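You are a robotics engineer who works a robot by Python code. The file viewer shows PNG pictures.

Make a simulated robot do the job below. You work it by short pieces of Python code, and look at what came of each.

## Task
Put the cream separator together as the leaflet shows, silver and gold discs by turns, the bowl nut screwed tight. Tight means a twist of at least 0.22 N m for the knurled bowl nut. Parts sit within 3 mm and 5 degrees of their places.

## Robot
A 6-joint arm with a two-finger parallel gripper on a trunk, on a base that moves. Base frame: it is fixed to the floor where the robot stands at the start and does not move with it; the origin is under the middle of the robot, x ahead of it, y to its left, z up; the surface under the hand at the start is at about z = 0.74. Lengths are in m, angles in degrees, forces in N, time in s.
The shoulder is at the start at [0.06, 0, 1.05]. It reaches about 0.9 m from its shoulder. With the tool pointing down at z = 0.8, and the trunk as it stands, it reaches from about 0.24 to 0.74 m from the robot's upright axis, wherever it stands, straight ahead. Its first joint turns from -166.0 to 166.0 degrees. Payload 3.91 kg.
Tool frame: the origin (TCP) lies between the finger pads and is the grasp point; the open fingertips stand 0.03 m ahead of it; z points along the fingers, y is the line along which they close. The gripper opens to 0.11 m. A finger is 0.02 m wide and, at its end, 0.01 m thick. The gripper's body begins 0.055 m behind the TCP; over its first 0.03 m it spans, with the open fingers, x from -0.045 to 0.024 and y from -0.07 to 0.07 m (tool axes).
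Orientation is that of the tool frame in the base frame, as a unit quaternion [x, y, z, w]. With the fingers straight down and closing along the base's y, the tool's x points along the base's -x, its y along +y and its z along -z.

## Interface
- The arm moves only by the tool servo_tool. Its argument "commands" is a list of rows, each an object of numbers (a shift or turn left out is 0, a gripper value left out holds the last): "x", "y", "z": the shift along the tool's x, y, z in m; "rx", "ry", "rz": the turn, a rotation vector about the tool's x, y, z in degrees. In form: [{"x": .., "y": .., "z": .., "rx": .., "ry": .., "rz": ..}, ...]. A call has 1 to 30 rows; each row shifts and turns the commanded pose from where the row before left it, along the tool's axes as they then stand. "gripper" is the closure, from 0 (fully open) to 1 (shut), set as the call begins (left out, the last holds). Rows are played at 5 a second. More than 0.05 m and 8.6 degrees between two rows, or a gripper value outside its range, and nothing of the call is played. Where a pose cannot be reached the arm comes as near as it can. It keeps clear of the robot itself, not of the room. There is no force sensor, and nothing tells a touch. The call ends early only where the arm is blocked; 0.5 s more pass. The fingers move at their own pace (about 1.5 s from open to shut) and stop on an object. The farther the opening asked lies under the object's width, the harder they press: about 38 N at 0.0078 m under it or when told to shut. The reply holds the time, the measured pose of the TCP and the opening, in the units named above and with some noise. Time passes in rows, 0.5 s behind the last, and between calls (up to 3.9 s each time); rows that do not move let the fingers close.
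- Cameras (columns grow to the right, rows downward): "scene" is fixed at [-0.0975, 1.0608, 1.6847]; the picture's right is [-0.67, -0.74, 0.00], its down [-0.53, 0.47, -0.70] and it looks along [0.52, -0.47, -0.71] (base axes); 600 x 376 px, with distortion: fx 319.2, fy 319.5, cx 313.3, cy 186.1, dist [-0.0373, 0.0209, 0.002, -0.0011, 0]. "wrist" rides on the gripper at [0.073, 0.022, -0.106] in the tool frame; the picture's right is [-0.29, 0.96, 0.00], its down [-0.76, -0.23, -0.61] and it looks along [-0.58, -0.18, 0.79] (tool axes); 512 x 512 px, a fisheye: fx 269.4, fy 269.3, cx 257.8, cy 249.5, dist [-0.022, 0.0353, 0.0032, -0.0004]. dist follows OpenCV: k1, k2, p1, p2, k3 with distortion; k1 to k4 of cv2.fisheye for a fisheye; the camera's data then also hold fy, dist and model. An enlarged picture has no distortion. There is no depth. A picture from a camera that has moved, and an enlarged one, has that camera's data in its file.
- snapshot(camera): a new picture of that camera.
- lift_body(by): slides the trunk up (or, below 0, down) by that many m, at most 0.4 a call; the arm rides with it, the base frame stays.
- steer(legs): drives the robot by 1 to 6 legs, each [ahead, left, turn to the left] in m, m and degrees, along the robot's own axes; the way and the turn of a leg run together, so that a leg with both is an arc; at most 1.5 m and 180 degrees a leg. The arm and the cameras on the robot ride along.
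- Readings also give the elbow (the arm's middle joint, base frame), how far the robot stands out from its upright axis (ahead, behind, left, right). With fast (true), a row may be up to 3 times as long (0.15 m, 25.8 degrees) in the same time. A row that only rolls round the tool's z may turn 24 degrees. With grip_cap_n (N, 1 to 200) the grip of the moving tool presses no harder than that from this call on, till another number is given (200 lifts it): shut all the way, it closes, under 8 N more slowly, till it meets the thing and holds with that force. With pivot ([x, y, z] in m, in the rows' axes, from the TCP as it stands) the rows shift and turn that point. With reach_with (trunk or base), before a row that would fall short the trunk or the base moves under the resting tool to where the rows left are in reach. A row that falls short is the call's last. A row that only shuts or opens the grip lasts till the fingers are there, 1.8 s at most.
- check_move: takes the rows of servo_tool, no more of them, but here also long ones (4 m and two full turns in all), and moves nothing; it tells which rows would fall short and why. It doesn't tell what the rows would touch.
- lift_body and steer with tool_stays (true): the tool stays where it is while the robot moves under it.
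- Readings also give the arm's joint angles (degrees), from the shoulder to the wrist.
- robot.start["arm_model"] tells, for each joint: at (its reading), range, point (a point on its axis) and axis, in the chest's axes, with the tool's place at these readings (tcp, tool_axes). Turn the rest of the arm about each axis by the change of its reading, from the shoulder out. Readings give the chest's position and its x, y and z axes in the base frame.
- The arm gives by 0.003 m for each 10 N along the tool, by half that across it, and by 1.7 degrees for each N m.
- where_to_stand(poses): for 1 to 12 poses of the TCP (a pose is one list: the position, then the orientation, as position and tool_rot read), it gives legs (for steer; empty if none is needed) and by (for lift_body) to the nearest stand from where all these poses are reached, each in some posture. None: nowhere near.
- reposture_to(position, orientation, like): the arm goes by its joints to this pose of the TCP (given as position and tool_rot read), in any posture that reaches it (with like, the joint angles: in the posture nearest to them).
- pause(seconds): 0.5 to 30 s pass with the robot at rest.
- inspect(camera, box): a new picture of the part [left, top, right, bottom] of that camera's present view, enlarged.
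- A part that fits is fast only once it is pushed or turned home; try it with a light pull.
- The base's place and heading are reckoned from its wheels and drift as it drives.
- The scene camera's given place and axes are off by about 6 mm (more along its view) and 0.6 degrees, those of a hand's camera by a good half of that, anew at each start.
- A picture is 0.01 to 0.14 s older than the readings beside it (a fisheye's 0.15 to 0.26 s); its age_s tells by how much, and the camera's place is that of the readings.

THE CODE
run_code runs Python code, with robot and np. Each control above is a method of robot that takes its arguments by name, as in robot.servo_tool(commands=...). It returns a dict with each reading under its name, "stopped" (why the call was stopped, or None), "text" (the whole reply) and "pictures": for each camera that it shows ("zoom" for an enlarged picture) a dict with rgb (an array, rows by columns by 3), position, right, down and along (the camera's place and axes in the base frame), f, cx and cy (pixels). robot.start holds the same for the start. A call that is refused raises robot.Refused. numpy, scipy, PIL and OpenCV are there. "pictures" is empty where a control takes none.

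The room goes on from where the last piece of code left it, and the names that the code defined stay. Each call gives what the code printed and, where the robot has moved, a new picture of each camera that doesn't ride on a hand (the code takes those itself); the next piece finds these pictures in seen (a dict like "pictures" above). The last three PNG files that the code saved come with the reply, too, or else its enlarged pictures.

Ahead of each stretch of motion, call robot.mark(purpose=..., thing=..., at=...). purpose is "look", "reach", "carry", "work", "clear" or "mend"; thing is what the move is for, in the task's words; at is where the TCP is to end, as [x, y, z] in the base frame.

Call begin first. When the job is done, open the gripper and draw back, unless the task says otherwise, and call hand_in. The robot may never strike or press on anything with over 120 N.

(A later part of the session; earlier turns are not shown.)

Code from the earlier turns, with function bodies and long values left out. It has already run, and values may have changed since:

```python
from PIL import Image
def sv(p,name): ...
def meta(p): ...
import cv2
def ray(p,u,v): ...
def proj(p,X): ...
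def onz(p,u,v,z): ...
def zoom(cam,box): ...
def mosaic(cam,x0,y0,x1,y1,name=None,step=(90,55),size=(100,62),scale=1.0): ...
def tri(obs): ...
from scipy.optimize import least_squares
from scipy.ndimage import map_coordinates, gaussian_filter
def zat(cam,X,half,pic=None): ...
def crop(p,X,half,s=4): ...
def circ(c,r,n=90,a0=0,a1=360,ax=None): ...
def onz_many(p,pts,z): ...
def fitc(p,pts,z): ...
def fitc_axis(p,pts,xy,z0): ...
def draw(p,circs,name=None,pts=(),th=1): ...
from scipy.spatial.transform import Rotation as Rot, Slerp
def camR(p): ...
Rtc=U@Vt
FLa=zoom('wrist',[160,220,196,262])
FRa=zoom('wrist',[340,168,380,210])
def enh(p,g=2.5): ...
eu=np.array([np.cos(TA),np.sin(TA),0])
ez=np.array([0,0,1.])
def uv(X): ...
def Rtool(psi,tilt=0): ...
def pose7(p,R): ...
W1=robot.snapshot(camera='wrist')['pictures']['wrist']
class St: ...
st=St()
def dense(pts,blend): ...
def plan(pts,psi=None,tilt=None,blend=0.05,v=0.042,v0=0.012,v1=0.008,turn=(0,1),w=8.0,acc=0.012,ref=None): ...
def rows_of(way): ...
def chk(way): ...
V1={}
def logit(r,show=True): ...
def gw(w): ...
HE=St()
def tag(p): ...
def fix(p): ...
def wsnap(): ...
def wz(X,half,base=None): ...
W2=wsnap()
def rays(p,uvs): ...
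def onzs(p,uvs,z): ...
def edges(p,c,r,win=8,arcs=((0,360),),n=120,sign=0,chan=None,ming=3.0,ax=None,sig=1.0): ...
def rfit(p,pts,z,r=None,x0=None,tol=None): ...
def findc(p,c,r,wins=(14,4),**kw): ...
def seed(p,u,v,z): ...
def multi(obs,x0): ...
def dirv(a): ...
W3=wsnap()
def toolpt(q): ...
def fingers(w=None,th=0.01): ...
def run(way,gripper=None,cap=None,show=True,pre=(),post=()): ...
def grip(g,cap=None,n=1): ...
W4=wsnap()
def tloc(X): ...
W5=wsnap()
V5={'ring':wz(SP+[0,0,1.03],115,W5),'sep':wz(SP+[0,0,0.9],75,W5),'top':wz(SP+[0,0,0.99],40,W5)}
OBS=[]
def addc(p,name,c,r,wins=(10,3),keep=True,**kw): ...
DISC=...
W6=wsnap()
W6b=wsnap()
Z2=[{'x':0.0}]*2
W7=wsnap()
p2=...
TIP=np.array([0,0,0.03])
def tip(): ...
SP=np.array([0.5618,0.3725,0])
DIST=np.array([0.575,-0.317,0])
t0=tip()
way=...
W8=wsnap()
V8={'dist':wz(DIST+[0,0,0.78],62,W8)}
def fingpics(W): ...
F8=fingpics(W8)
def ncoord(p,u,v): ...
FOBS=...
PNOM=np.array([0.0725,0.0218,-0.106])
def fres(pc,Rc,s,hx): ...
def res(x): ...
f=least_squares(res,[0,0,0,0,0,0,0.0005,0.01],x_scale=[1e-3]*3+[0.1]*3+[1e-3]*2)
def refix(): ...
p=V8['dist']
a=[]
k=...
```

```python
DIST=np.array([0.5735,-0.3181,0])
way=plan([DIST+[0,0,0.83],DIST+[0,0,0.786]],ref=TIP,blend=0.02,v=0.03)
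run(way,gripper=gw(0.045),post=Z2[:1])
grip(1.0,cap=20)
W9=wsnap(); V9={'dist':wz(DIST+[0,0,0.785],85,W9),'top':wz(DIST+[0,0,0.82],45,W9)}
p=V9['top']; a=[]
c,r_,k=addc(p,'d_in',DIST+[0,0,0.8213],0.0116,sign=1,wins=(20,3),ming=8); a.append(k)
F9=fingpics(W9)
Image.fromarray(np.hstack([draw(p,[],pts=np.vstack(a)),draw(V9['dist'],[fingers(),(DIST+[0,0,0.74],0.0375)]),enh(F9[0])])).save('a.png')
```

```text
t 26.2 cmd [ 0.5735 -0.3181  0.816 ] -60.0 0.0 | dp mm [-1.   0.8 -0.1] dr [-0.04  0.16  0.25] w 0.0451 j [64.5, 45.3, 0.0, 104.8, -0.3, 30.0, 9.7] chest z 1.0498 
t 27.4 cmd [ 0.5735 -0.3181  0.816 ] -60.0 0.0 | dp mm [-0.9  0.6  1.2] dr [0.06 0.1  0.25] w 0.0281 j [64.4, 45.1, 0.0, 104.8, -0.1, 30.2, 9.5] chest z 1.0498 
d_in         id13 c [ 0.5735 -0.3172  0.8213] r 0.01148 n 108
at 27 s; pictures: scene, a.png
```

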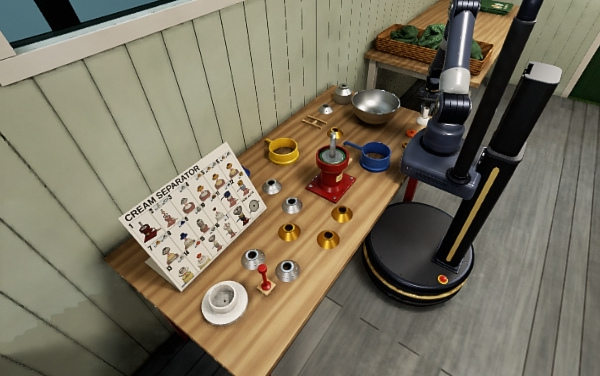

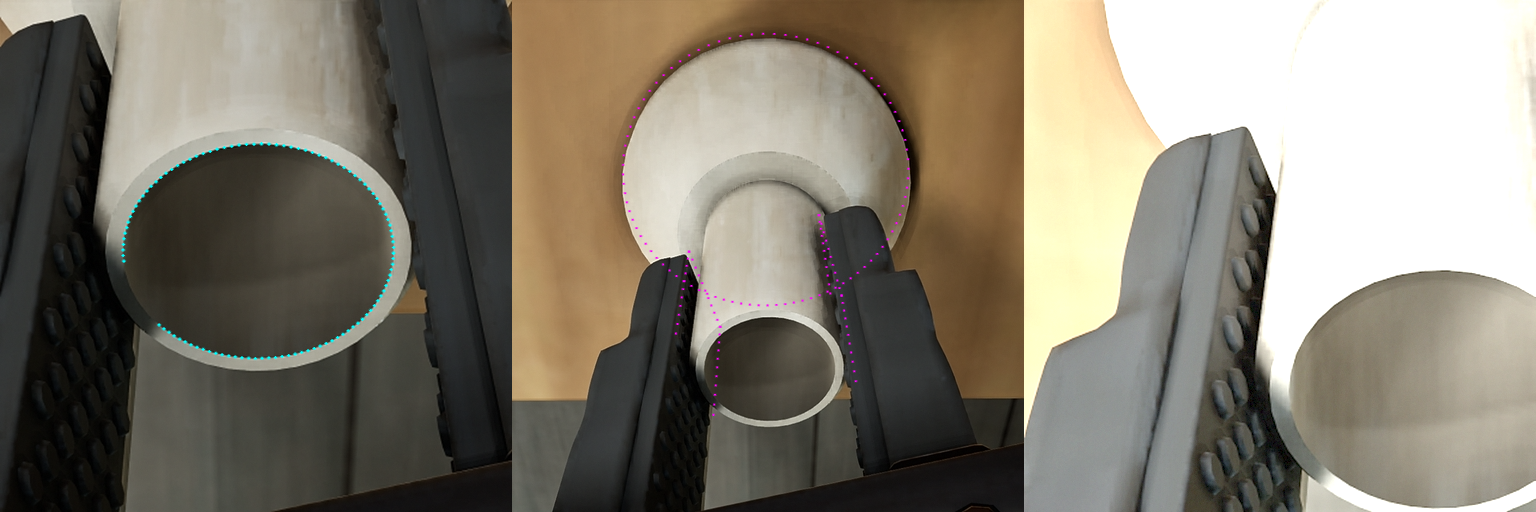

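```python
x,rms=multi([(o[0],o[2]) for o in OBS if o[1]=='d_in'],[0.5735,-0.318,0.82,0.0116]); print(x,rms)
DTOP=tloc(x[:3]); DH=0.0813; DBOT=DTOP+[0,0,DH]; print(DTOP,DBOT)
robot.mark(purpose='carry',thing='distributor',at=[0.562,0.372,0.97])
b0=toolpt(DBOT)[0]
way=plan([b0+[0,0,0.13],[0.63,0.02,0.98],SP+[0.01,-0.09,1.03],SP+[0,0,1.017]],psi=43,ref=DBOT,blend=0.12,turn=(0.1,0.92),v=0.046); chk(way)
run(way,post=Z2)
W10=wsnap(); sv(W10,'w.png')
V10={'sep':wz(SP+[0,0,0.89],70,W10),'top':wz(toolpt(DTOP)[0],45,W10)}
p=V10['top']
c,r_,k=addc(p,'d_in',toolpt(DTOP)[0],0.0118,sign=1,wins=(10,3),ming=8,keep=False); print(tloc(c))
p=V10['sep']
draw(p,[(SP+[0,0,0.893],0.0413),(SP+[0,0,0.899],0.0645)],'a.png')
tq=zat('scene',[0.558,0.371,1.01],30); sv(tq,'b.png')
```

```text
[ 0.5739 -0.3193  0.8185  0.0118] 8.670710337945844e-05
[-0.0013 -0.0003 -0.0025] [-0.0013 -0.0003  0.0788]
23 rows; every row is in reach
t 33.1 cmd [0.5607 0.3718 1.0958] 43.0 0.0 | dp mm [-0.3  0.4  0.4] dr [-0.06 -0.15 -0.08] w 0.028 j [-46.1, 25.9, 0.0, 74.4, -0.1, 79.7, 17.2] chest z 1.0496 
d_in         id14 c [0.5617 0.3726 1.0983] r 0.01178 n 106
[-0.0013 -0.0001 -0.0025]
at 33 s; pictures: scene, w.png, a.png, b.png
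```

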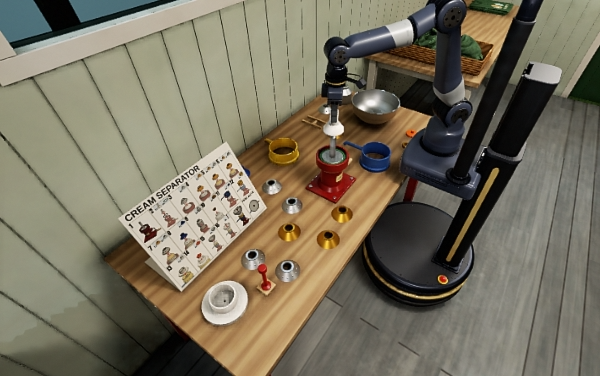

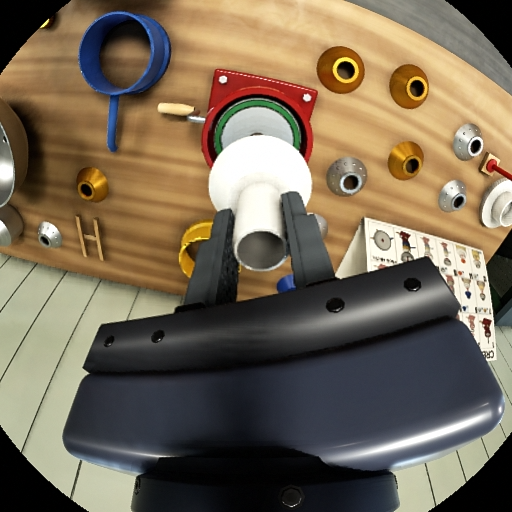

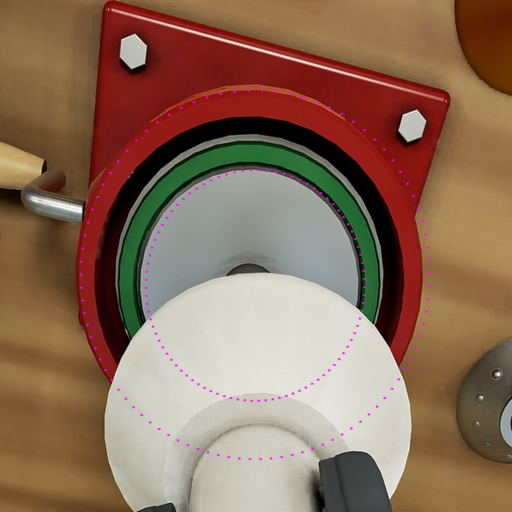

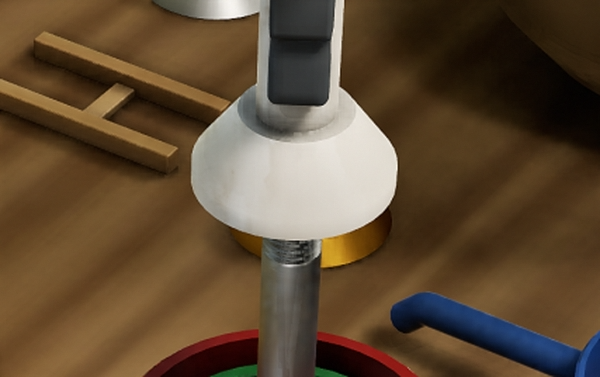

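```python
WS=[W1,W2,W3,W4,W5,W6,W6b,W7,p2,W8,W9,W10]
lg={l['id']:l for l in st.log}
for W in WS:
    pr_,Rr=W['rep']; l=lg.get(W['id'])
    print(W['id'],'cam dp',((pr_-W['tp']-W['tR']@PNOM)*1000).round(1),'cam dr',Rot.from_matrix(Rr@(W['tR']@Rtc).T).as_rotvec(degrees=True).round(2),'| tool', None if l is None else ((l['dp']*1000).round(1),l['dr'].round(2)))
p=V10['sep']; a=[]
c,r_,k=addc(p,'plate',SP+[0,0,0.893],0.0413,sign=-1,wins=(7,3),arcs=((110,340),)); a.append(k)
draw(p,[],'a.png',pts=np.vstack(a))
for k_ in ['s1','s2','g1','g2','g3','s3','s4','gfar','sfar']: V10[k_]=wz(DISC[k_]+[0.755],30,W10)
V10['blue']=wz([0.58,0.13,0.78],75,W10)
Image.fromarray(np.vstack([np.hstack([V10[k]['rgb'] for k in kk]) for kk in (['s2','g1','g2'],['g3','gfar','sfar'])])).save('discs.png')
```

```text
1 cam dp [ 0.3 -0.2  0. ] cam dr [0.19 0.16 0.02] | tool None
2 cam dp [-1.4 -1.   0.9] cam dr [-0.16 -0.1   0.05] | tool (array([-0.5, -1.9,  1.2]), array([-0.2 ,  0.05,  0.02]))
3 cam dp [ 0.8 -0.1 -0.8] cam dr [-0.15 -0.02  0.07] | tool (array([-0.3,  0.7, -0.6]), array([-0.17,  0.03,  0.1 ]))
4 cam dp [-0.1 -0.2  0.2] cam dr [-0.06  0.04  0.02] | tool (array([-0.5,  0.7, -0.1]), array([-0.29,  0.11,  0.04]))
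5 cam dp [-0.6  0.4 -1. ] cam dr [-0.02  0.11 -0.27] | tool (array([-0.9,  0.3, -0.2]), array([-0.08,  0.27, -0.2 ]))
6 cam dp [ 0.5 -1.1 -1. ] cam dr [ 0.07  0.15 -0.33] | tool (array([-0. , -1.3,  0.3]), array([-0.06,  0.22, -0.05]))
7 cam dp [-0.  -0.9 -0.5] cam dr [ 0.03  0.13 -0.35] | tool (array([-0.4, -1.1,  0.8]), array([-0.06,  0.22, -0.05]))
8 cam dp [-0.2  0.6 -0.1] cam dr [ 0.02  0.13 -0.31] | tool (array([-0.4, -0.2, -1.4]), array([-0.06,  0.22, -0.05]))
10 cam dp [-0.4 -0.5 -1.6] cam dr [ 0.28  0.   -0.24] | tool (array([-1.1, -0.8,  0.2]), array([-0.01,  0.08, -0.1 ]))
11 cam dp [ 1.1 -0.1 -0.7] cam dr [-0.07  0.06  0.16] | tool (array([ 0.1,  0.5, -1.1]), array([-0.04,  0.16,  0.25]))
13 cam dp [ 1.1 -0.2  0.5] cam dr [ 0.13 -0.04  0.19] | tool (array([-0.9,  0.6,  1.2]), array([0.06, 0.1 , 0.25]))
14 cam dp [-0.3  0.7 -0.5] cam dr [ 0.12  0.01 -0.18] | tool (array([-0.3,  0.4,  0.4]), array([-0.06, -0.15, -0.08]))
plate        id14 c [0.5626 0.3704 0.893 ] r 0.04114 n 58
at 33 s; pictures: a.png, discs.png
```

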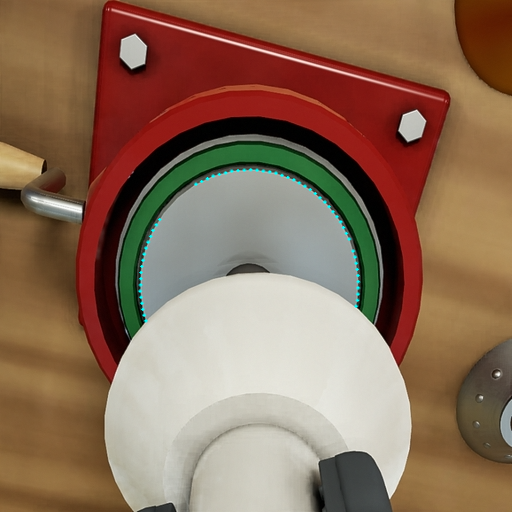

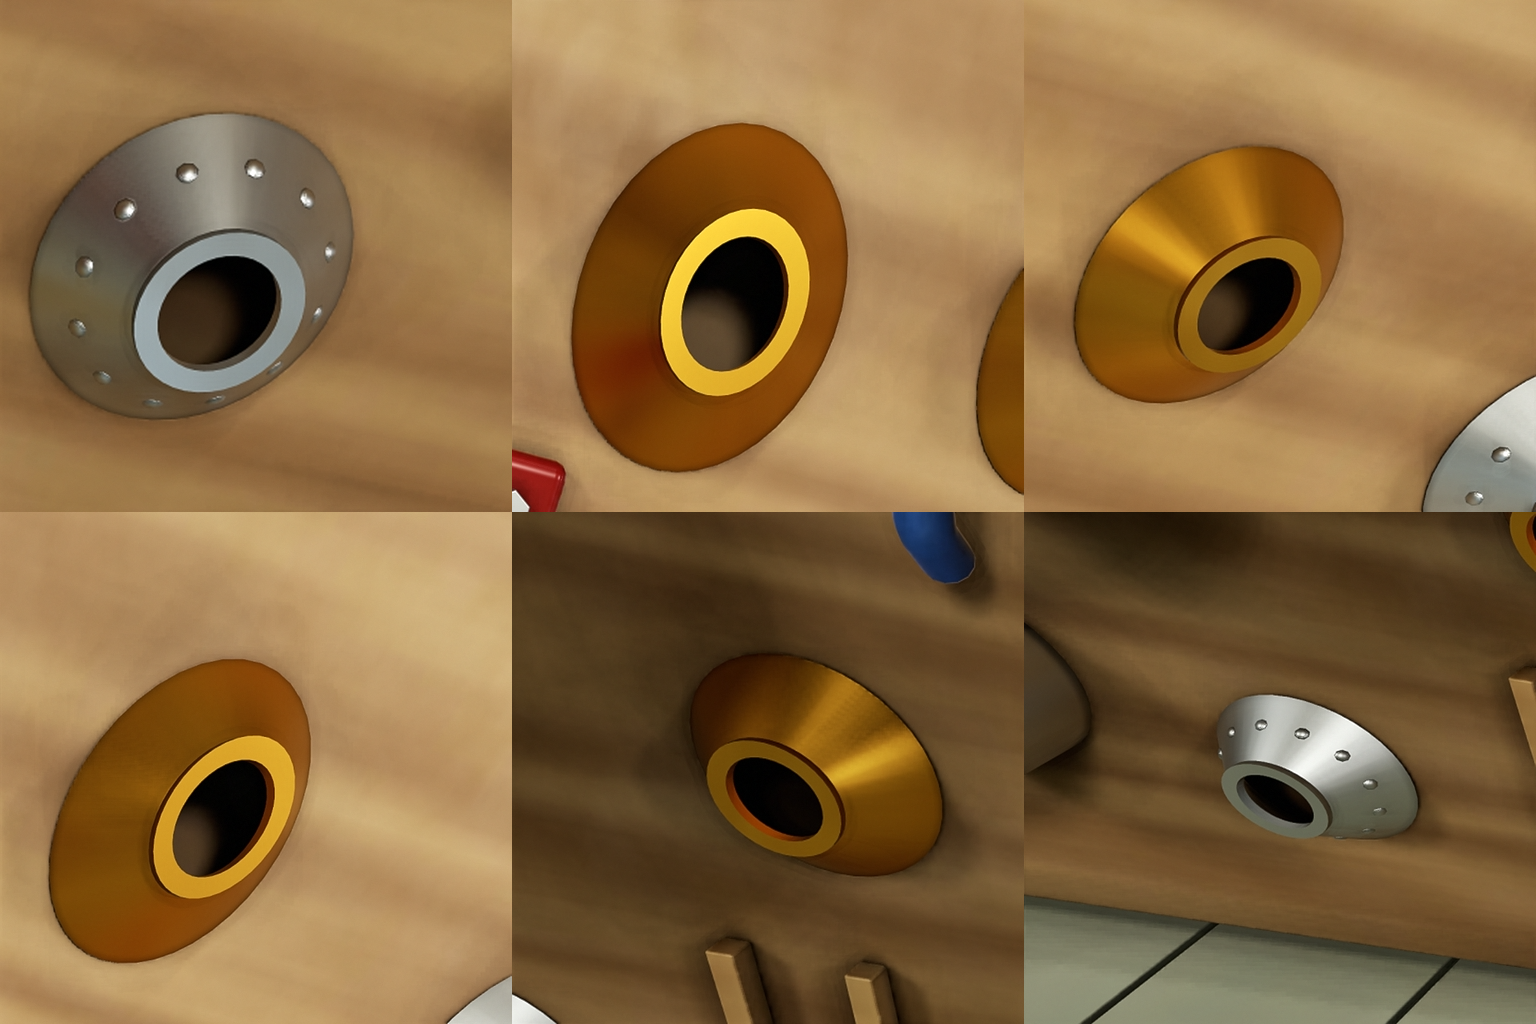

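```python
def gradimg(p,sig=1.2):
    im=np.sqrt(p['rgb'].astype(np.float32))
    gx=np.stack([gaussian_filter(im[...,k],sig,order=(0,1)) for k in range(3)],-1); gy=np.stack([gaussian_filter(im[...,k],sig,order=(1,0)) for k in range(3)],-1)
    return gx,gy
def snap(p,c,rs,rng=45,n=48,dzs=None):
    """shift (at constant height) that puts the circles of radii rs on edges"""
    gx,gy=gradimg(p); H,W=gx.shape[:2]; Q=[];N=[]
    for i,r in enumerate(rs):
        cc=np.array(c,float)+[0,0,0 if dzs is None else dzs[i]]
        q=proj(p,circ(cc,r,n)); tg=np.roll(q,-1,0)-np.roll(q,1,0); nr=np.stack([tg[:,1],-tg[:,0]],1); Q.append(q); N.append(nr/np.linalg.norm(nr,axis=1)[:,None])
    Q=np.vstack(Q);N=np.vstack(N); d=np.arange(-rng,rng+1); DX,DY=np.meshgrid(d,d); S=np.zeros(DX.shape)
    for q,nr in zip(Q,N):
        x=np.clip(np.round(q[0]+DX).astype(int),0,W-1); y=np.clip(np.round(q[1]+DY).astype(int),0,H-1)
        S+=np.minimum(np.linalg.norm(gx[y,x]*nr[0]+gy[y,x]*nr[1],axis=-1),0.6)
    i=np.unravel_index(np.argmax(S),S.shape); u,v=proj(p,c)[0]
    return onz(p,u+DX[i],v+DY[i],c[2])
RNO,RNI,ZN=0.0208,0.0151,0.7655
def discobs(p,name,c=None,keep=True,rng=45,quiet=False,z=None,wi=3):
    c=np.r_[DISC[name][:2],ZN if z is None else z] if c is None else c
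    c=snap(p,c,[RNO,RNI],rng)
    out=[]
    for tagn,r,sg in (('_no',RNO,-1),('_ni',RNI,1)):
        cc,rr,k=findc(p,c,r,wins=(wi,2),sign=sg,sig=0.8,ming=2); out.append((cc,rr,k))
        if keep: OBS.append((p,name+tagn,k))
    if not quiet: print(name,'id',p.get('id'),out[0][0],out[1][0][:2],'r %.5f %.5f'%(out[0][1],out[1][1]),len(out[0][2]),len(out[1][2]))
    return out
ims=[]
for V,names in ((V1,['sfar','gfar']),(V5,['s1','s2','g1','g2','g3','s3','s4']),(V10,['s2','g1','g2','g3','s3','s4','gfar','sfar'])):
    for nm in names:
        o=discobs(V[nm],nm); ims.append(cv2.resize(draw(V[nm],[],pts=np.vstack([o[0][2],o[1][2]])),(256,256),interpolation=cv2.INTER_AREA))
ims+=[np.zeros_like(ims[0])]*(18-len(ims))
Image.fromarray(np.vstack([np.hstack(ims[i:i+6]) for i in (0,6,12)])).save('discs.png')
```

```text
sfar id 1 [ 1.0066 -0.0145  0.7655] [ 1.0066 -0.0145] r 0.02105 0.01521 120 120
gfar id 1 [0.8105 0.1052 0.7655] [0.8105 0.1053] r 0.02099 0.01517 120 120
s1 id 5 [0.7194 0.5647 0.7655] [0.7194 0.5648] r 0.02099 0.01516 120 120
s2 id 5 [0.5816 0.5672 0.7655] [0.5816 0.5673] r 0.02095 0.01513 120 120
g1 id 5 [0.4191 0.4515 0.7655] [0.4191 0.4515] r 0.02097 0.01513 80 89
g2 id 5 [0.4888 0.6553 0.7655] [0.4888 0.6553] r 0.02093 0.01511 120 120
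g3 id 5 [0.3699 0.5725 0.7655] [0.3699 0.5725] r 0.02092 0.01509 120 120
s3 id 5 [0.4822 0.8183 0.7655] [0.4822 0.8183] r 0.02086 0.01506 120 120
s4 id 5 [0.3693 0.7578 0.7655] [0.3693 0.7578] r 0.02089 0.01501 120 120
s2 id 14 [0.5814 0.568  0.7655] [0.5814 0.568 ] r 0.02106 0.01521 120 120
g1 id 14 [0.4179 0.4522 0.7655] [0.4179 0.4523] r 0.02101 0.01516 120 120
g2 id 14 [0.4883 0.657  0.7655] [0.4883 0.657 ] r 0.02103 0.01520 109 120
g3 id 14 [0.3685 0.574  0.7655] [0.3686 0.5741] r 0.02103 0.01518 120 120
s3 id 14 [0.4822 0.8218 0.7655] [0.4822 0.8219] r 0.02108 0.01522 101 120
s4 id 14 [0.3682 0.7613 0.7655] [0.3683 0.7613] r 0.02111 0.01520 120 120
gfar id 14 [0.8085 0.1032 0.7655] [0.8085 0.1031] r 0.02102 0.01517 120 113
sfar id 14 [ 1.0038 -0.0166  0.7655] [ 1.0038 -0.0166] r 0.02099 0.01510 120 90
at 33 s; pictures: discs.png
```

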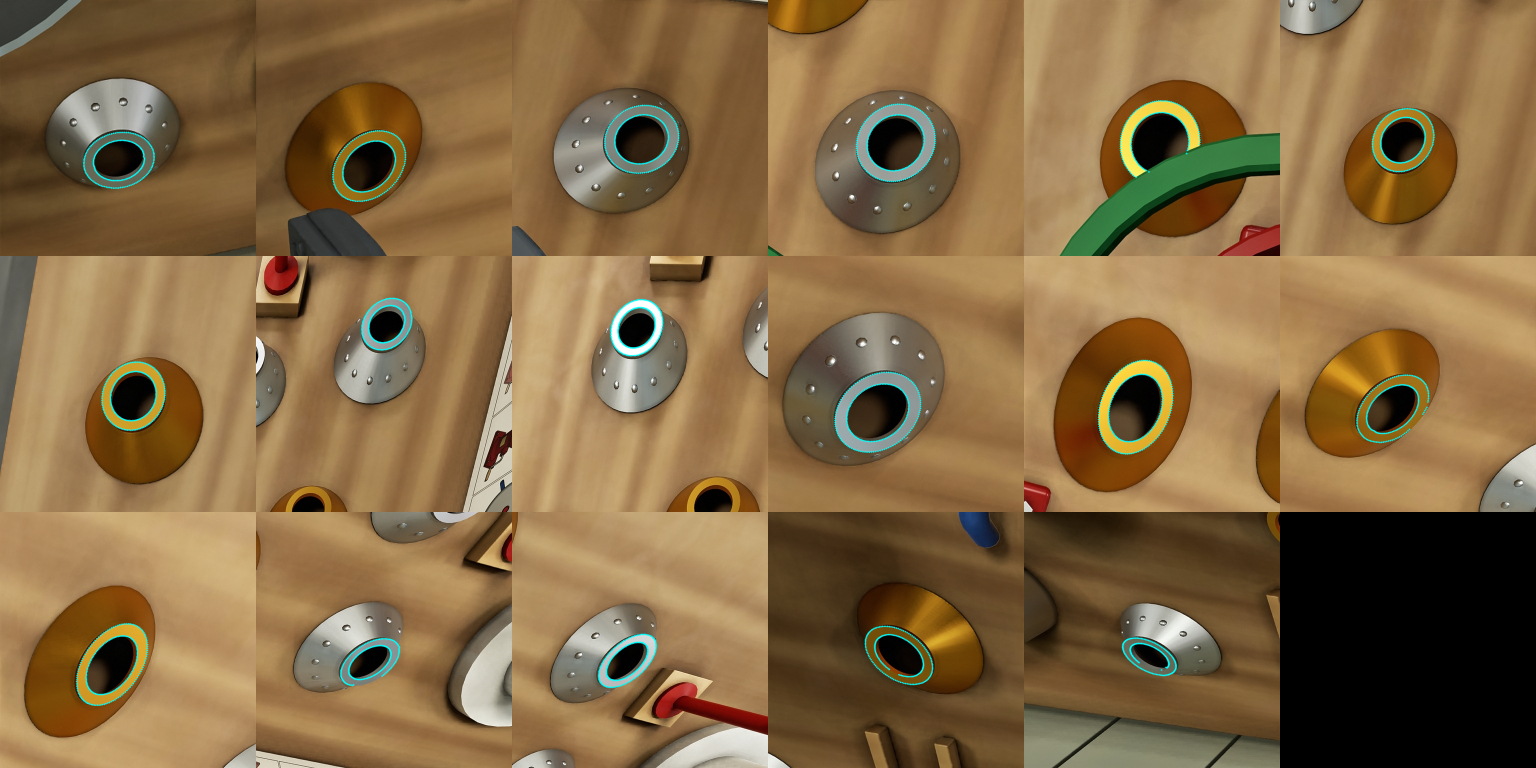

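```python
STALE={1,2,3,5,6}
def groups(name,p):
    s=p['stand']
    if name[-3:] in('_no','_ni'): return (name[:-3]+'@%d'%s,'neck',name[-2:])
    if name in('sp_top','sp_ch','plate','lowplate','rim_o','rim_i','rim_t'): return ('sep@%d'%s,name,name)
    if name=='dtop_in': return ('sep@%d'%s,'dtop','d_in')
    if name=='d_in': return ('dist','d_in','d_in')
    return None
Z0=dict(neck=0.7655,sp_top=1.0,sp_ch=0.998,plate=0.893,lowplate=0.887,rim_o=0.899,d_in=0.819,dtop=0.974,rim_i=0.9,rim_t=0.9)
def bundle(apply=False,obs=None,sig_p=0.0005,sig_r=0.12):
    obs=[(p,groups(n,p),k) for p,n,k in (obs or OBS) if groups(n,p)]
    idx={}; x0=[]; sc=[]
    def add(key,val,s):
        if key not in idx: idx[key]=len(x0); x0.extend(np.atleast_1d(val)); sc.extend([s]*len(np.atleast_1d(val)))
    add('hp',HE.p-PNOM,1e-3); add('hr',Rot.from_matrix(HE.R@Rtc.T).as_rotvec(degrees=True),0.1); add('fs',[0.001,0.0095,0],1e-3)
    data=[]
    for p,(gxy,gz,gr),k in obs:
        c,r,_=rfit(p,k,Z0[gz]); add(('xy',gxy),c[:2],1e-3); add(('z',gz),Z0[gz],1e-3); add(('r',gr),r,1e-4); add(('vp',p['id']),[0,0,0],1e-3); add(('vr',p['id']),[0,0,0],0.1)
        k=k[::max(1,len(k)//24)]; n=np.c_[(k-[p['cx'],p['cy']])/p['f'],np.ones(len(k))]
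        data.append((p,gxy,gz,gr,n,np.linalg.norm(p['position']-c)/min(p['f'],1600)*0.6))
    ids=sorted({p['id'] for p,_,_ in obs})
    def g(x,key,n=1): return x[idx[key]:idx[key]+n]
    def res(x):
        hp=PNOM+g(x,'hp',3); hR=Rot.from_rotvec(g(x,'hr',3),degrees=True).as_matrix()@Rtc; fs=g(x,'fs',3)
        o=[fres(hp-[0,0,fs[2]],hR,fs[0],fs[1])/1.0,[fs[2]/0.001],g(x,'hr',3)/0.4,g(x,'hp',3)/0.004]
        dR={i:Rot.from_rotvec(g(x,('vr',i),3),degrees=True).as_matrix() for i in ids}
        for i in ids:
            s=i in STALE; o.append(g(x,('vp',i),3)/(0.003 if s else sig_p)); o.append(g(x,('vr',i),3)/(0.3 if s else sig_r))
        for p,gxy,gz,gr,n,s in data:
            R=dR[p['id']]@p['tR']; C=p['tp']+g(x,('vp',p['id']),3)+R@hp; d=n@(R@hR).T
            P=C[:2]+d[:,:2]*((g(x,('z',gz))-C[2])/d[:,2])[:,None]
            o.append((np.linalg.norm(P-g(x,('xy',gxy),2),axis=1)-g(x,('r',gr)))/s)
        return np.concatenate(o)
    f=least_squares(res,np.array(x0),x_scale=np.array(sc),loss='soft_l1',f_scale=2.0,max_nfev=30)
    sd=np.sqrt(np.diag(np.linalg.pinv(f.jac.T@f.jac))); out={}
    for key,i in idx.items():
        n=3 if key in('hp','hr','fs') or key[0] in('vp','vr') else 2 if key[0]=='xy' else 1
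        out[key]=f.x[i:i+n]
        if key[0] not in('vp','vr'): print(key,np.round(f.x[i:i+n],5).tolist(),'+-',np.round(sd[i:i+n],5).tolist())
    for i in ids: print('view',i,(out[('vp',i)]*1000).round(1),out[('vr',i)].round(2))
    print('rms',np.sqrt(np.mean(f.fun**2)))
    if apply:
        HE.p=PNOM+out['hp']; HE.R=Rot.from_rotvec(out['hr'],degrees=True).as_matrix()@Rtc; refix()
    return out
B=bundle()
```

```text
hp [0.00286, 0.00012, -0.00102] +- [0.00029, 0.0002, 0.00102]
hr [-0.12939, 0.04247, 0.37063] +- [0.06431, 0.06384, 0.06657]
fs [0.00088, 0.00946, -0.00146] +- [0.00014, 7e-05, 0.001]
('xy', 'sep@1') [0.56242, 0.3712] +- [0.0004, 0.00053]
('z', 'sp_top') [1.00296] +- [0.00093]
('r', 'sp_top') [0.009] +- [4e-05]
('z', 'sp_ch') [1.0004] +- [0.00098]
('r', 'sp_ch') [0.01098] +- [6e-05]
('z', 'plate') [0.89526] +- [0.00104]
('r', 'plate') [0.04102] +- [0.00016]
('z', 'lowplate') [0.89133] +- [0.00139]
('r', 'lowplate') [0.05091] +- [0.00025]
('z', 'rim_o') [0.90233] +- [0.00104]
('r', 'rim_o') [0.0636] +- [0.00025]
('xy', 'dist') [0.57395, -0.31939] +- [0.00043, 0.00094]
('z', 'd_in') [0.81983] +- [0.00182]
('r', 'd_in') [0.01177] +- [0.00013]
('xy', 'sfar@1') [1.0044, -0.01605] +- [0.00202, 0.00186]
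('z', 'neck') [0.76683] +- [0.00147]
('r', 'no') [0.02101] +- [8e-05]
('r', 'ni') [0.01517] +- [6e-05]
('xy', 'gfar@1') [0.80873, 0.10381] +- [0.00126, 0.00131]
('xy', 's1@1') [0.71912, 0.56522] +- [0.00091, 0.00091]
('xy', 's2@1') [0.5812, 0.56828] +- [0.00061, 0.00085]
('xy', 'g1@1') [0.41795, 0.45279] +- [0.00064, 0.00065]
('xy', 'g2@1') [0.48824, 0.65708] +- [0.00075, 0.00115]
('xy', 'g3@1') [0.36867, 0.57436] +- [0.00088, 0.00096]
('xy', 's3@1') [0.48207, 0.82115] +- [0.00106, 0.00173]
('xy', 's4@1') [0.3684, 0.76088] +- [0.00113, 0.00155]
view 1 [-0.8 -1.7  0.5] [0.08 0.   0.04]
view 5 [-0.7  0.6  0.8] [ 0.01  0.01 -0.15]
view 6 [ 0.1 -0.2  4. ] [0.02 0.09 0.  ]
view 7 [ 0.4 -0.6 -0.1] [0.03 0.02 0.  ]
view 8 [-0.3 -0.2  0.1] [0.01 0.02 0.  ]
view 11 [ 0.2 -0.1 -0. ] [-0.   -0.01  0.  ]
view 13 [-0.2  0.1  0. ] [ 0.03 -0.01 -0.  ]
view 14 [-0.   1.3 -0.2] [ 0.02 -0.1   0.04]
rms 0.3273248078596291
at 33 s; pictures: none, as the robot has not moved
```

```python
HE.p=PNOM+B['hp']-[0,0,B['fs'][2]]; HE.R=Rot.from_rotvec(B['hr'],degrees=True).as_matrix()@Rtc; refix()
DZ=B['fs'][2]
for k_ in DISC:
    if ('xy',k_+'@1') in B: DISC[k_]=list(B[('xy',k_+'@1')])
ZTOP,ZPL,ZRIM,ZN=1.0015,0.8938,0.9008,0.7654; RNO,RNI=0.021,0.01517
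x,rms=multi([(o[0],o[2]) for o in OBS if o[1]=='d_in'],[0.5735,-0.318,0.82,0.0116]); print(x,rms)
p=V10['top']; c,r_,k=addc(p,'d_in',toolpt(DTOP)[0],0.0118,sign=1,wins=(10,3),ming=8,keep=False); print(tloc(c)); ct=c
p=V10['sep']; c,r_,k=addc(p,'plate',SP+[0,0,ZPL],0.041,sign=-1,wins=(7,3),arcs=((110,340),),keep=False)
pf=wz(toolpt(DBOT)[0]+[0,0,0.01],70,W10)
c1,r1,k1=addc(pf,'foot near',toolpt(DBOT)[0]+[0,0,0.001],0.0375,sign=-1,chan=[0,0,1],wins=(6,2),arcs=((160,285),),keep=False)
c2,r2,k2=addc(pf,'foot side',toolpt(DBOT)[0]+[0,0,0.0072],0.0375,sign=-1,chan=[0,0,1],wins=(6,2),arcs=((95,150),(290,350)),keep=False)
draw(pf,[],'a.png',pts=np.vstack([k1,k2]));
```

```text
[ 0.5738 -0.319   0.819   0.0117] 0.00011575001879721789
d_in         id14 c [0.5618 0.3726 1.0983] r 0.01174 n 107
[-0.0013 -0.0001 -0.0025]
plate        id14 c [0.5621 0.3699 0.8938] r 0.04101 n 58
foot near    id14 c [0.5617 0.3725 1.018 ] r 0.03722 n 39
foot side    id14 c [0.5621 0.3726 1.0242] r 0.03732 n 32
at 33 s; pictures: a.png
```

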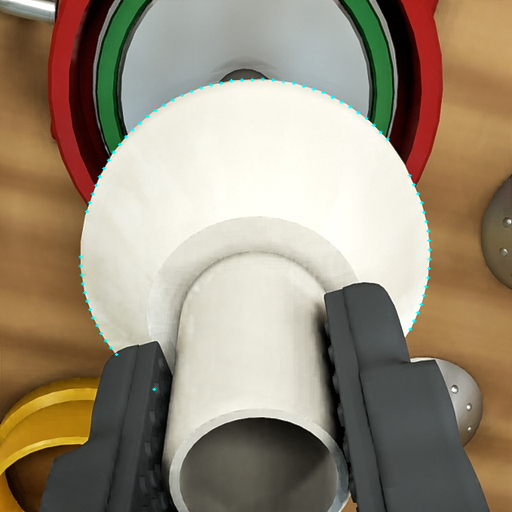

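```python
def sil(p,c,r,zs,win=8,chan=None,sides=(-1,1)):
    """silhouette of an upright cylinder: returns per height the sideways offset (m, + = picture right) of its middle from c and its radius"""
    im=p['rgb'].astype(np.float32)
    if chan is not None: im=(im@np.array(chan,np.float32))[...,None]
    im=np.stack([gaussian_filter(im[...,k],1.0) for k in range(im.shape[2])],-1)
    d=np.r_[np.array(c[:2])-p['position'][:2],0]; d/=np.linalg.norm(d); e=np.cross(d,ez); out=[]
    for z in zs:
        o=np.r_[c[:2],z]; px=np.linalg.norm(o-p['position'])/p['f']; ed=[]
        for sg in sides:
            s=sg*r+np.arange(-win,win+.01,0.5)*px; q=proj(p,o+s[:,None]*e)
            prof=np.stack([map_coordinates(im[...,k],[q[:,1],q[:,0]],order=1) for k in range(im.shape[2])],-1)
            g=np.linalg.norm(prof[2:]-prof[:-2],axis=1); k=int(np.clip(np.argmax(g),1,len(g)-2)); den=g[k-1]-2*g[k]+g[k+1]
            ed.append(s[k+1]+(0.5*(g[k-1]-g[k+1])/den if den<0 else 0)*0.5*px)
        out.append([z,(ed[0]+ed[-1])/2,(ed[-1]-ed[0])/2])
    return np.array(out),e
SPS=np.array([0.558,0.371,0])
tq=zat('scene',[0.558,0.371,1.0],36); 
o,e=sil(tq,SPS,0.011,np.arange(0.93,0.985,0.006),win=10); print(o*1000,e)
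o,e=sil(tq,SPS,0.0375,np.arange(1.012,1.026,0.002),win=10); print(o*1000)
o,e=sil(tq,SPS,0.0145,np.arange(1.05,1.075,0.005),win=10); print(o*1000)
sv(tq,'b.png')
```

```text
[[930.      -1.1807  11.0247]
 [936.      -1.2567  10.989 ]
 [942.      -1.2771  11.0095]
 [948.      -1.399   10.8288]
 [954.      -1.389   10.9479]
 [960.      -1.514   10.9661]
 [966.      -1.4638  10.8961]
 [972.      -1.6395  10.9334]
 [978.      -1.5309  10.9684]
 [984.      -1.7629  10.8509]] [-0.7249 -0.6889  0.    ]
[[1012.       -2.4432   36.8812]
 [1014.       -2.3678   36.9926]
 [1016.       -2.3148   36.9974]
 [1018.       -2.3814   37.0091]
 [1020.       -2.3747   37.009 ]
 [1022.       -2.3365   36.9723]
 [1024.       -2.4052   36.7994]
 [1026.       -2.3734   36.4237]]
[[1050.        1.8273   14.8763]
 [1055.       -0.5869   12.6239]
 [1060.       -0.6938   12.6426]
 [1065.       -2.6588   14.538 ]
 [1070.       -2.7349   14.4968]]
at 33 s; pictures: b.png
```

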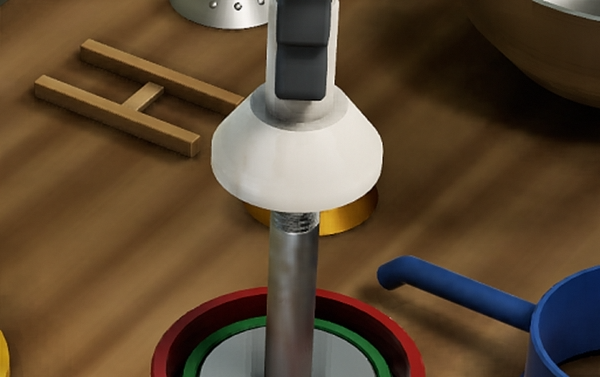

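```python
A=np.array([0.5626,0.3709,0])
way=plan([A+[0,0,1.006],A+[0,0,0.975]],ref=DBOT,blend=0.006,v=0.010,v0=0.006,v1=0.008)
run(way,post=Z2)
W11=wsnap()
p=wz(toolpt(DTOP)[0],45,W11); c,r_,k=addc(p,'d_in',toolpt(DTOP)[0],0.0118,sign=1,wins=(10,3),ming=8,keep=False); print(tloc(c))
p=wz(SP+[0,0,0.9],80,W11); c,r_,k=addc(p,'plate',[0.5621,0.3705,ZPL],0.041,sign=-1,wins=(7,3),arcs=((140,310),))
draw(p,[],'a.png',pts=k)
tq=zat('scene',[0.558,0.371,0.98],36); sv(tq,'b.png')
o,e=sil(tq,SPS,0.011,np.arange(0.915,0.94,0.006),win=10); print(o*1000)
o,e=sil(tq,SPS,0.037,np.arange(0.972,0.982,0.002),win=12); print(o*1000)
```

```text
t 34.6 cmd [0.5615 0.3702 1.0538] 43.0 0.0 | dp mm [ 0.6 -0.2 -0.4] dr [ 0.04 -0.11 -0.04] w 0.0281 j [-45.8, 27.7, 0.0, 79.4, 0.0, 72.8, 16.9] chest z 1.0496 
d_in         id15 c [0.5625 0.371  1.0563] r 0.01181 n 106
[-0.0012 -0.0001 -0.0025]
plate        id15 c [0.5624 0.3716 0.8938] r 0.04097 n 42
[[915.      -1.1825  10.9646]
 [921.      -1.1749  10.9386]
 [927.      -1.2252  10.99  ]
 [933.      -1.3093  10.9682]
 [939.      -1.3027  11.0759]]
[[972.      -1.3447  36.9014]
 [974.      -1.4125  36.9122]
 [976.      -1.3646  36.9601]
 [978.      -1.3392  36.9999]
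 [980.      -1.35    36.9771]
 [982.      -1.3967  36.8656]]
at 35 s; pictures: scene, a.png, b.png
```

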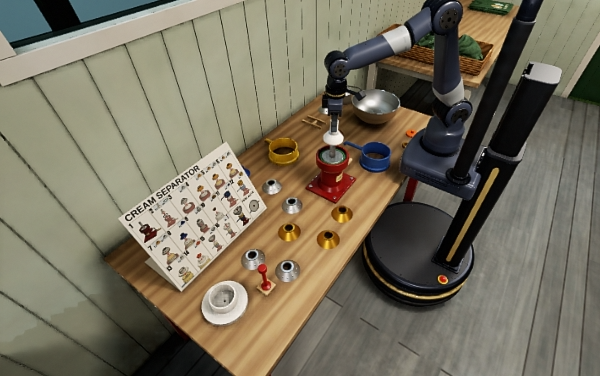

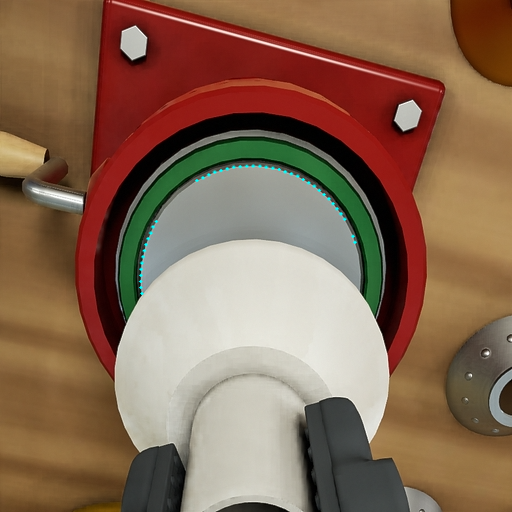

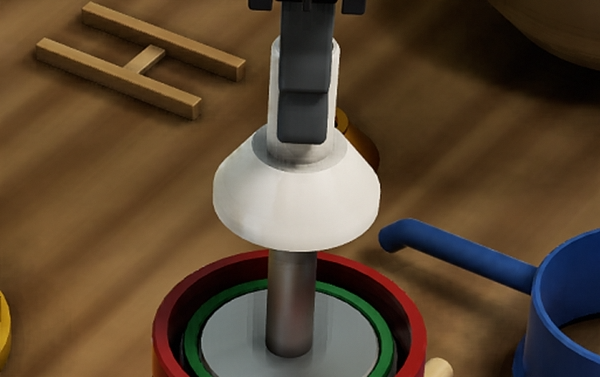

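```python
A=np.array([0.5625,0.3715,0])
way=plan([A+[0,0,0.8935]],ref=DBOT,v=0.02,v0=0.01,v1=0.004)
run(way,post=Z2)
W12=wsnap()
p=wz(toolpt(DTOP)[0]+[0,0,0.012],60,W12); 
c,r_,k=addc(p,'sp_top',A+[0,0,ZTOP],0.009,sign=-1,wins=(12,3),keep=False)
draw(p,[(toolpt(DTOP)[0],0.0118)],'a.png',pts=k); sv(W12,'w.png')
tq=zat('scene',[0.558,0.371,0.94],36); sv(tq,'b.png')
```

```text
t 36.3 cmd [0.5614 0.3708 0.9723] 43.0 0.0 | dp mm [0.9 0.5 0.8] dr [-0.11 -0.04 -0.04] w 0.0281 j [-45.9, 33.8, 0.0, 85.6, -0.1, 60.5, 17.0] chest z 1.0504 
sp_top       id16 c [0.5617 0.3728 1.0015] r 0.00970 n 21
at 36 s; pictures: scene, a.png, w.png, b.png
```

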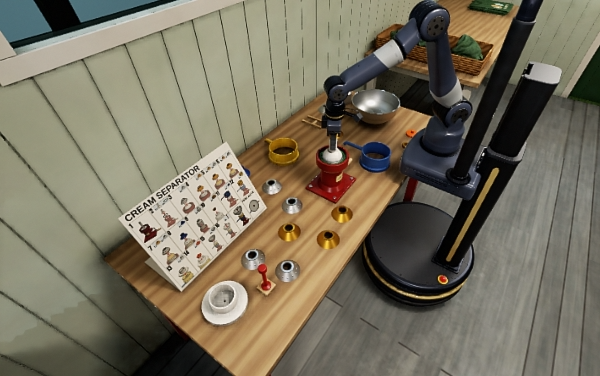

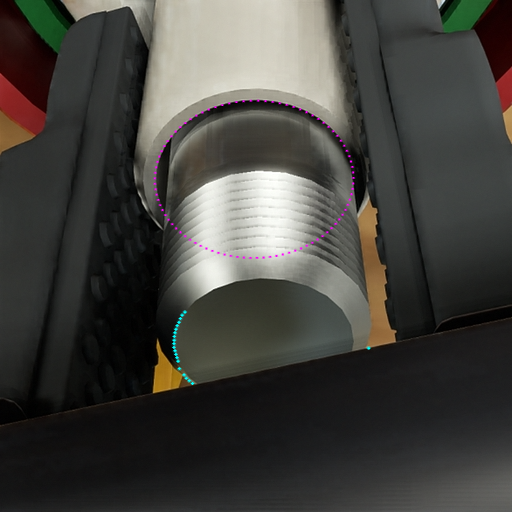

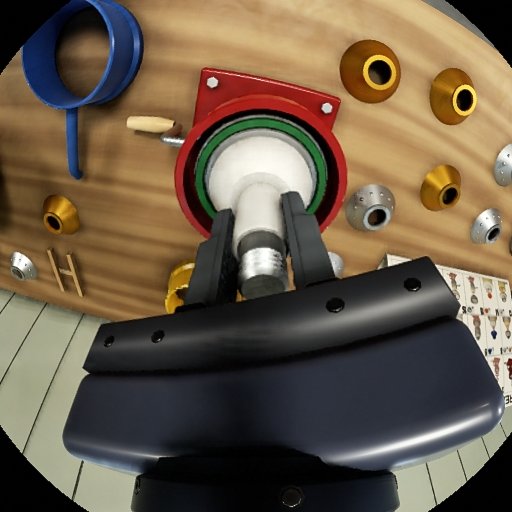

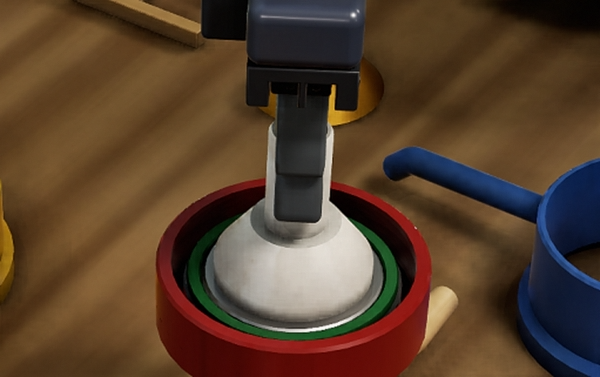

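```python
Z1=[{'x':0.0}]; Z3=Z1*3
SP=np.array([0.5625,0.3715,0])
def base_xy(): return np.array(st.r['chest position'][:2])
def az(X): d=np.array(X[:2])-base_xy()-0.06*eu[:2]; return float(np.degrees(np.arctan2(d[1],d[0])))
robot.mark(purpose='clear',thing='distributor',at=[0.5625,0.3715,1.06])
grip(gw(0.056))
D=np.r_[DISC['sfar'],0]
robot.mark(purpose='reach',thing='silver disc',at=[float(D[0]),float(D[1]),0.793])
t0=tip(); dd=(D-SP)/np.linalg.norm(D-SP)
way=plan([np.r_[t0[:2],1.045],SP+0.12*dd+[0,0,1.045],D+[0,0,0.88],D+[0,0,ZN+0.03]],psi=-12,ref=TIP,blend=[0.04,0.1,0.07],turn=(0.18,0.88),v=0.046); chk(way)
run(way,post=Z3)
W13=wsnap(); V13={'sfar':wz(D+[0,0,0.76],62,W13)}
o=discobs(V13['sfar'],'sfar')
V13['hood']=wz([1.005,-0.155,0.80],75,W13)
Image.fromarray(np.hstack([draw(V13['sfar'],[],pts=np.vstack([o[0][2],o[1][2]])),V13['hood']['rgb']])).save('a.png')
tq=zat('scene',[0.558,0.371,0.94],36); sv(tq,'b.png')
```

```text
t 37.1 cmd [0.5614 0.3708 0.9723] 43.0 0.0 | dp mm [ 0.3 -1.   0.4] dr [-0.11 -0.04 -0.08] w 0.0561 j [-45.8, 33.8, 0.0, 85.6, -0.2, 60.6, 16.9] chest z 1.0504 
22 rows; every row is in reach
t 42.8 cmd [ 1.0044 -0.0161  0.8254] -12.0 0.0 | dp mm [-0.8 -0.3 -1.5] dr [ 0.01  0.11 -0.17] w 0.0561 j [13.3, 79.8, 0.0, 24.9, -0.1, 75.3, 12.9] chest z 1.0502 
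sfar id 18 [ 1.0037 -0.0136  0.7654] [ 1.0037 -0.0136] r 0.02123 0.01535 119 120
at 43 s; pictures: scene, a.png, b.png
```

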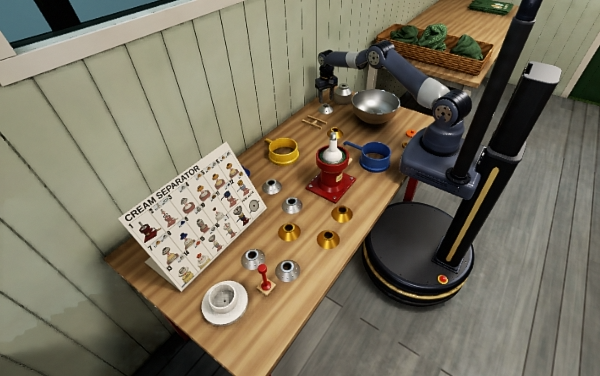

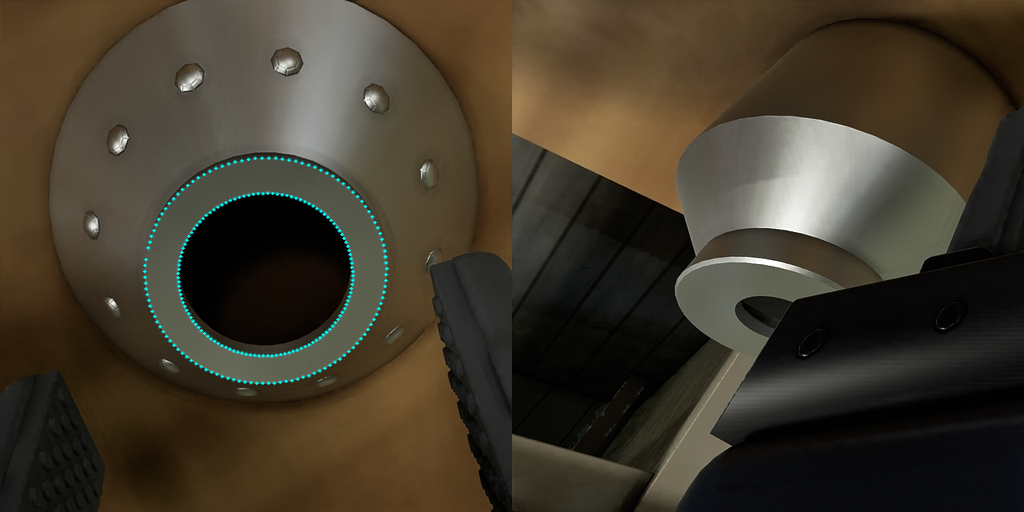

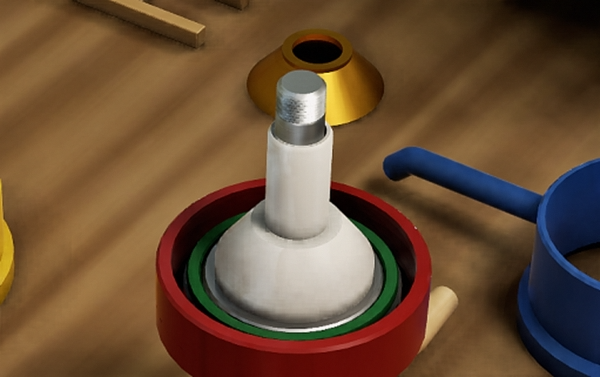

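```python
def locate(p,circs,c0):
    """circs: [(pts,r,dz)] level circles on one axis; returns the centre of dz=0"""
    def res(x): return np.concatenate([(np.linalg.norm(onzs(p,k,x[2]+dz)[:,:2]-x[:2],axis=1)-r)*1e3 for k,r,dz in circs])
    f=least_squares(res,np.array(c0,float),x_scale=1e-3,loss='soft_l1',f_scale=0.1); return f.x
def discloc(p,o): return locate(p,[(o[0][2],RNO,0),(o[1][2],RNI,0)],o[0][0])
p=V13['sfar']; c=discloc(p,o); print(c)
pz=wz(c,36,W13)
e1=edges(pz,c-[0,0,0.003],RNO,win=5,arcs=((140,195),),n=240,sign=1); print('neck bottom',[ (round(z,4),np.round(np.median(np.linalg.norm(onzs(pz,e1,c[2]-z)[:,:2]-c[:2],axis=1)),5)) for z in (0.002,0.0025,0.003,0.0035,0.004)])
e2=edges(pz,c-[0,0,0.004],RNI,win=8,arcs=((-40,15),),n=240,sign=1); print('hole bottom',[ (round(z,4),np.round(np.median(np.linalg.norm(onzs(pz,e2,c[2]-z)[:,:2]-c[:2],axis=1)),5)) for z in (0.003,0.0035,0.004,0.0045,0.005)])
pz2=dict(pz,rgb=enh(pz)); draw(pz2,[],'a.png',pts=np.vstack([e1,e2]));
```

```text
[ 1.0029 -0.0132  0.7673]
neck bottom [(0.002, np.float64(0.0212)), (0.0025, np.float64(0.02104)), (0.003, np.float64(0.0209)), (0.0035, np.float64(0.02075)), (0.004, np.float64(0.02059))]
hole bottom [(0.003, np.float64(0.01478)), (0.0035, np.float64(0.01504)), (0.004, np.float64(0.0153)), (0.0045, np.float64(0.01555)), (0.005, np.float64(0.01582))]
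at 43 s; pictures: a.png
```

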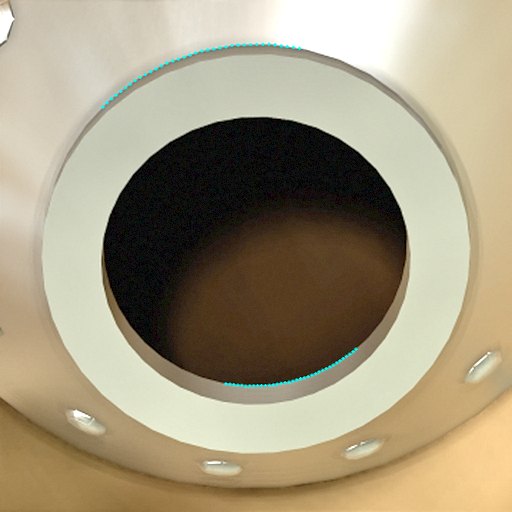

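```python
way=plan([c+[0,0,0.012],c+[0,0,-0.003]],ref=TIP,blend=0.01,v=0.015,v0=0.008,v1=0.004)
run(way,gripper=gw(0.05),post=Z2)
W14=wsnap(); p=wz(c,62,W14)
o=discobs(p,'sfar',c=c,rng=12); c1=discloc(p,o); print(c1,'local',tloc(c1))
draw(p,[fingers()],'a.png',pts=np.vstack([o[0][2],o[1][2]]))
tq=zat('scene',[0.9914,-0.0084,0.765],14); sv(tq,'b.png')
```

```text
t 44.2 cmd [ 1.0029 -0.0132  0.7943] -12.0 0.0 | dp mm [-1.9 -1.3 -1.8] dr [-0.08  0.35 -0.06] w 0.0498 j [13.1, 82.6, 0.0, 24.7, -0.1, 73.0, 13.1] chest z 1.0502 
sfar id 19 [ 1.0052 -0.0133  0.7673] [ 1.0052 -0.0133] r 0.02107 0.01524 117 120
[ 1.0049 -0.0131  0.7678] local [-0.0019  0.0005  0.0265]
at 44 s; pictures: scene, a.png, b.png
```

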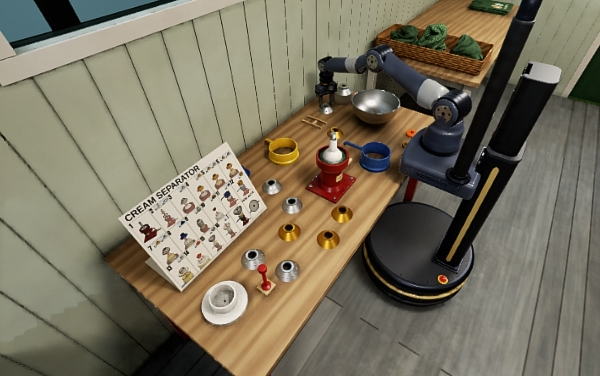

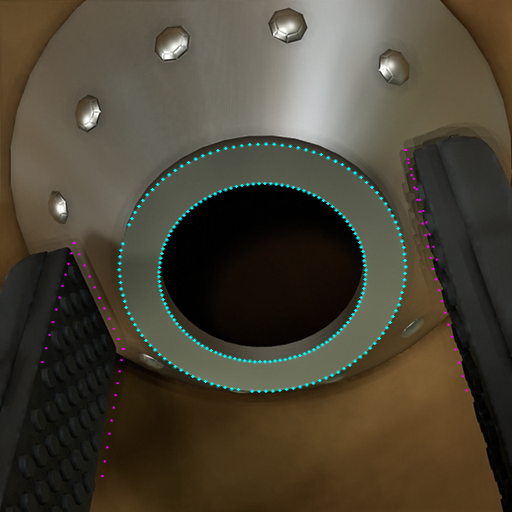

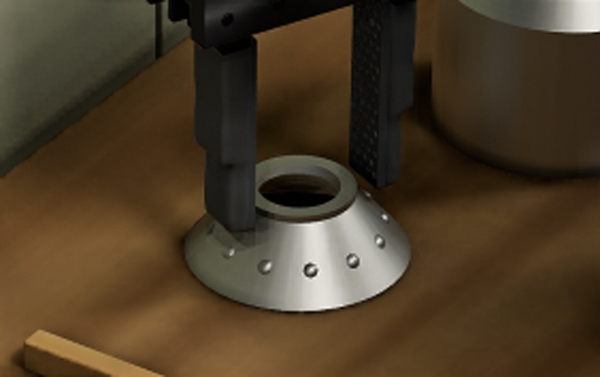

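```python
run([(st.p+[0,0,0.0005],st.psi,st.tilt)],gripper=1.0,cap=14,post=Z3)
W15=wsnap(); p=wz(c,62,W15)
o=discobs(p,'sfar',c=c1,rng=15,keep=False); c2=discloc(p,o); print(c2,'local',tloc(c2))
draw(p,[fingers()],'a.png',pts=np.vstack([o[0][2],o[1][2]]))
tq=zat('scene',[0.9914,-0.0084,0.765],14); sv(tq,'b.png')
```

```text
t 46.0 cmd [ 1.0029 -0.0132  0.7948] -12.0 0.0 | dp mm [-2.6 -1.5  0.1] dr [ 0.01  0.11 -0.29] w 0.0407 j [13.2, 82.0, 0.0, 25.5, 0.1, 72.5, 13.0] chest z 1.0502 
sfar id 20 [ 1.0045 -0.0135  0.7678] [ 1.0045 -0.0135] r 0.02077 0.01502 101 120
[ 1.0052 -0.0139  0.7664] local [-0.0024 -0.0002  0.0284]
at 46 s; pictures: scene, a.png, b.png
```

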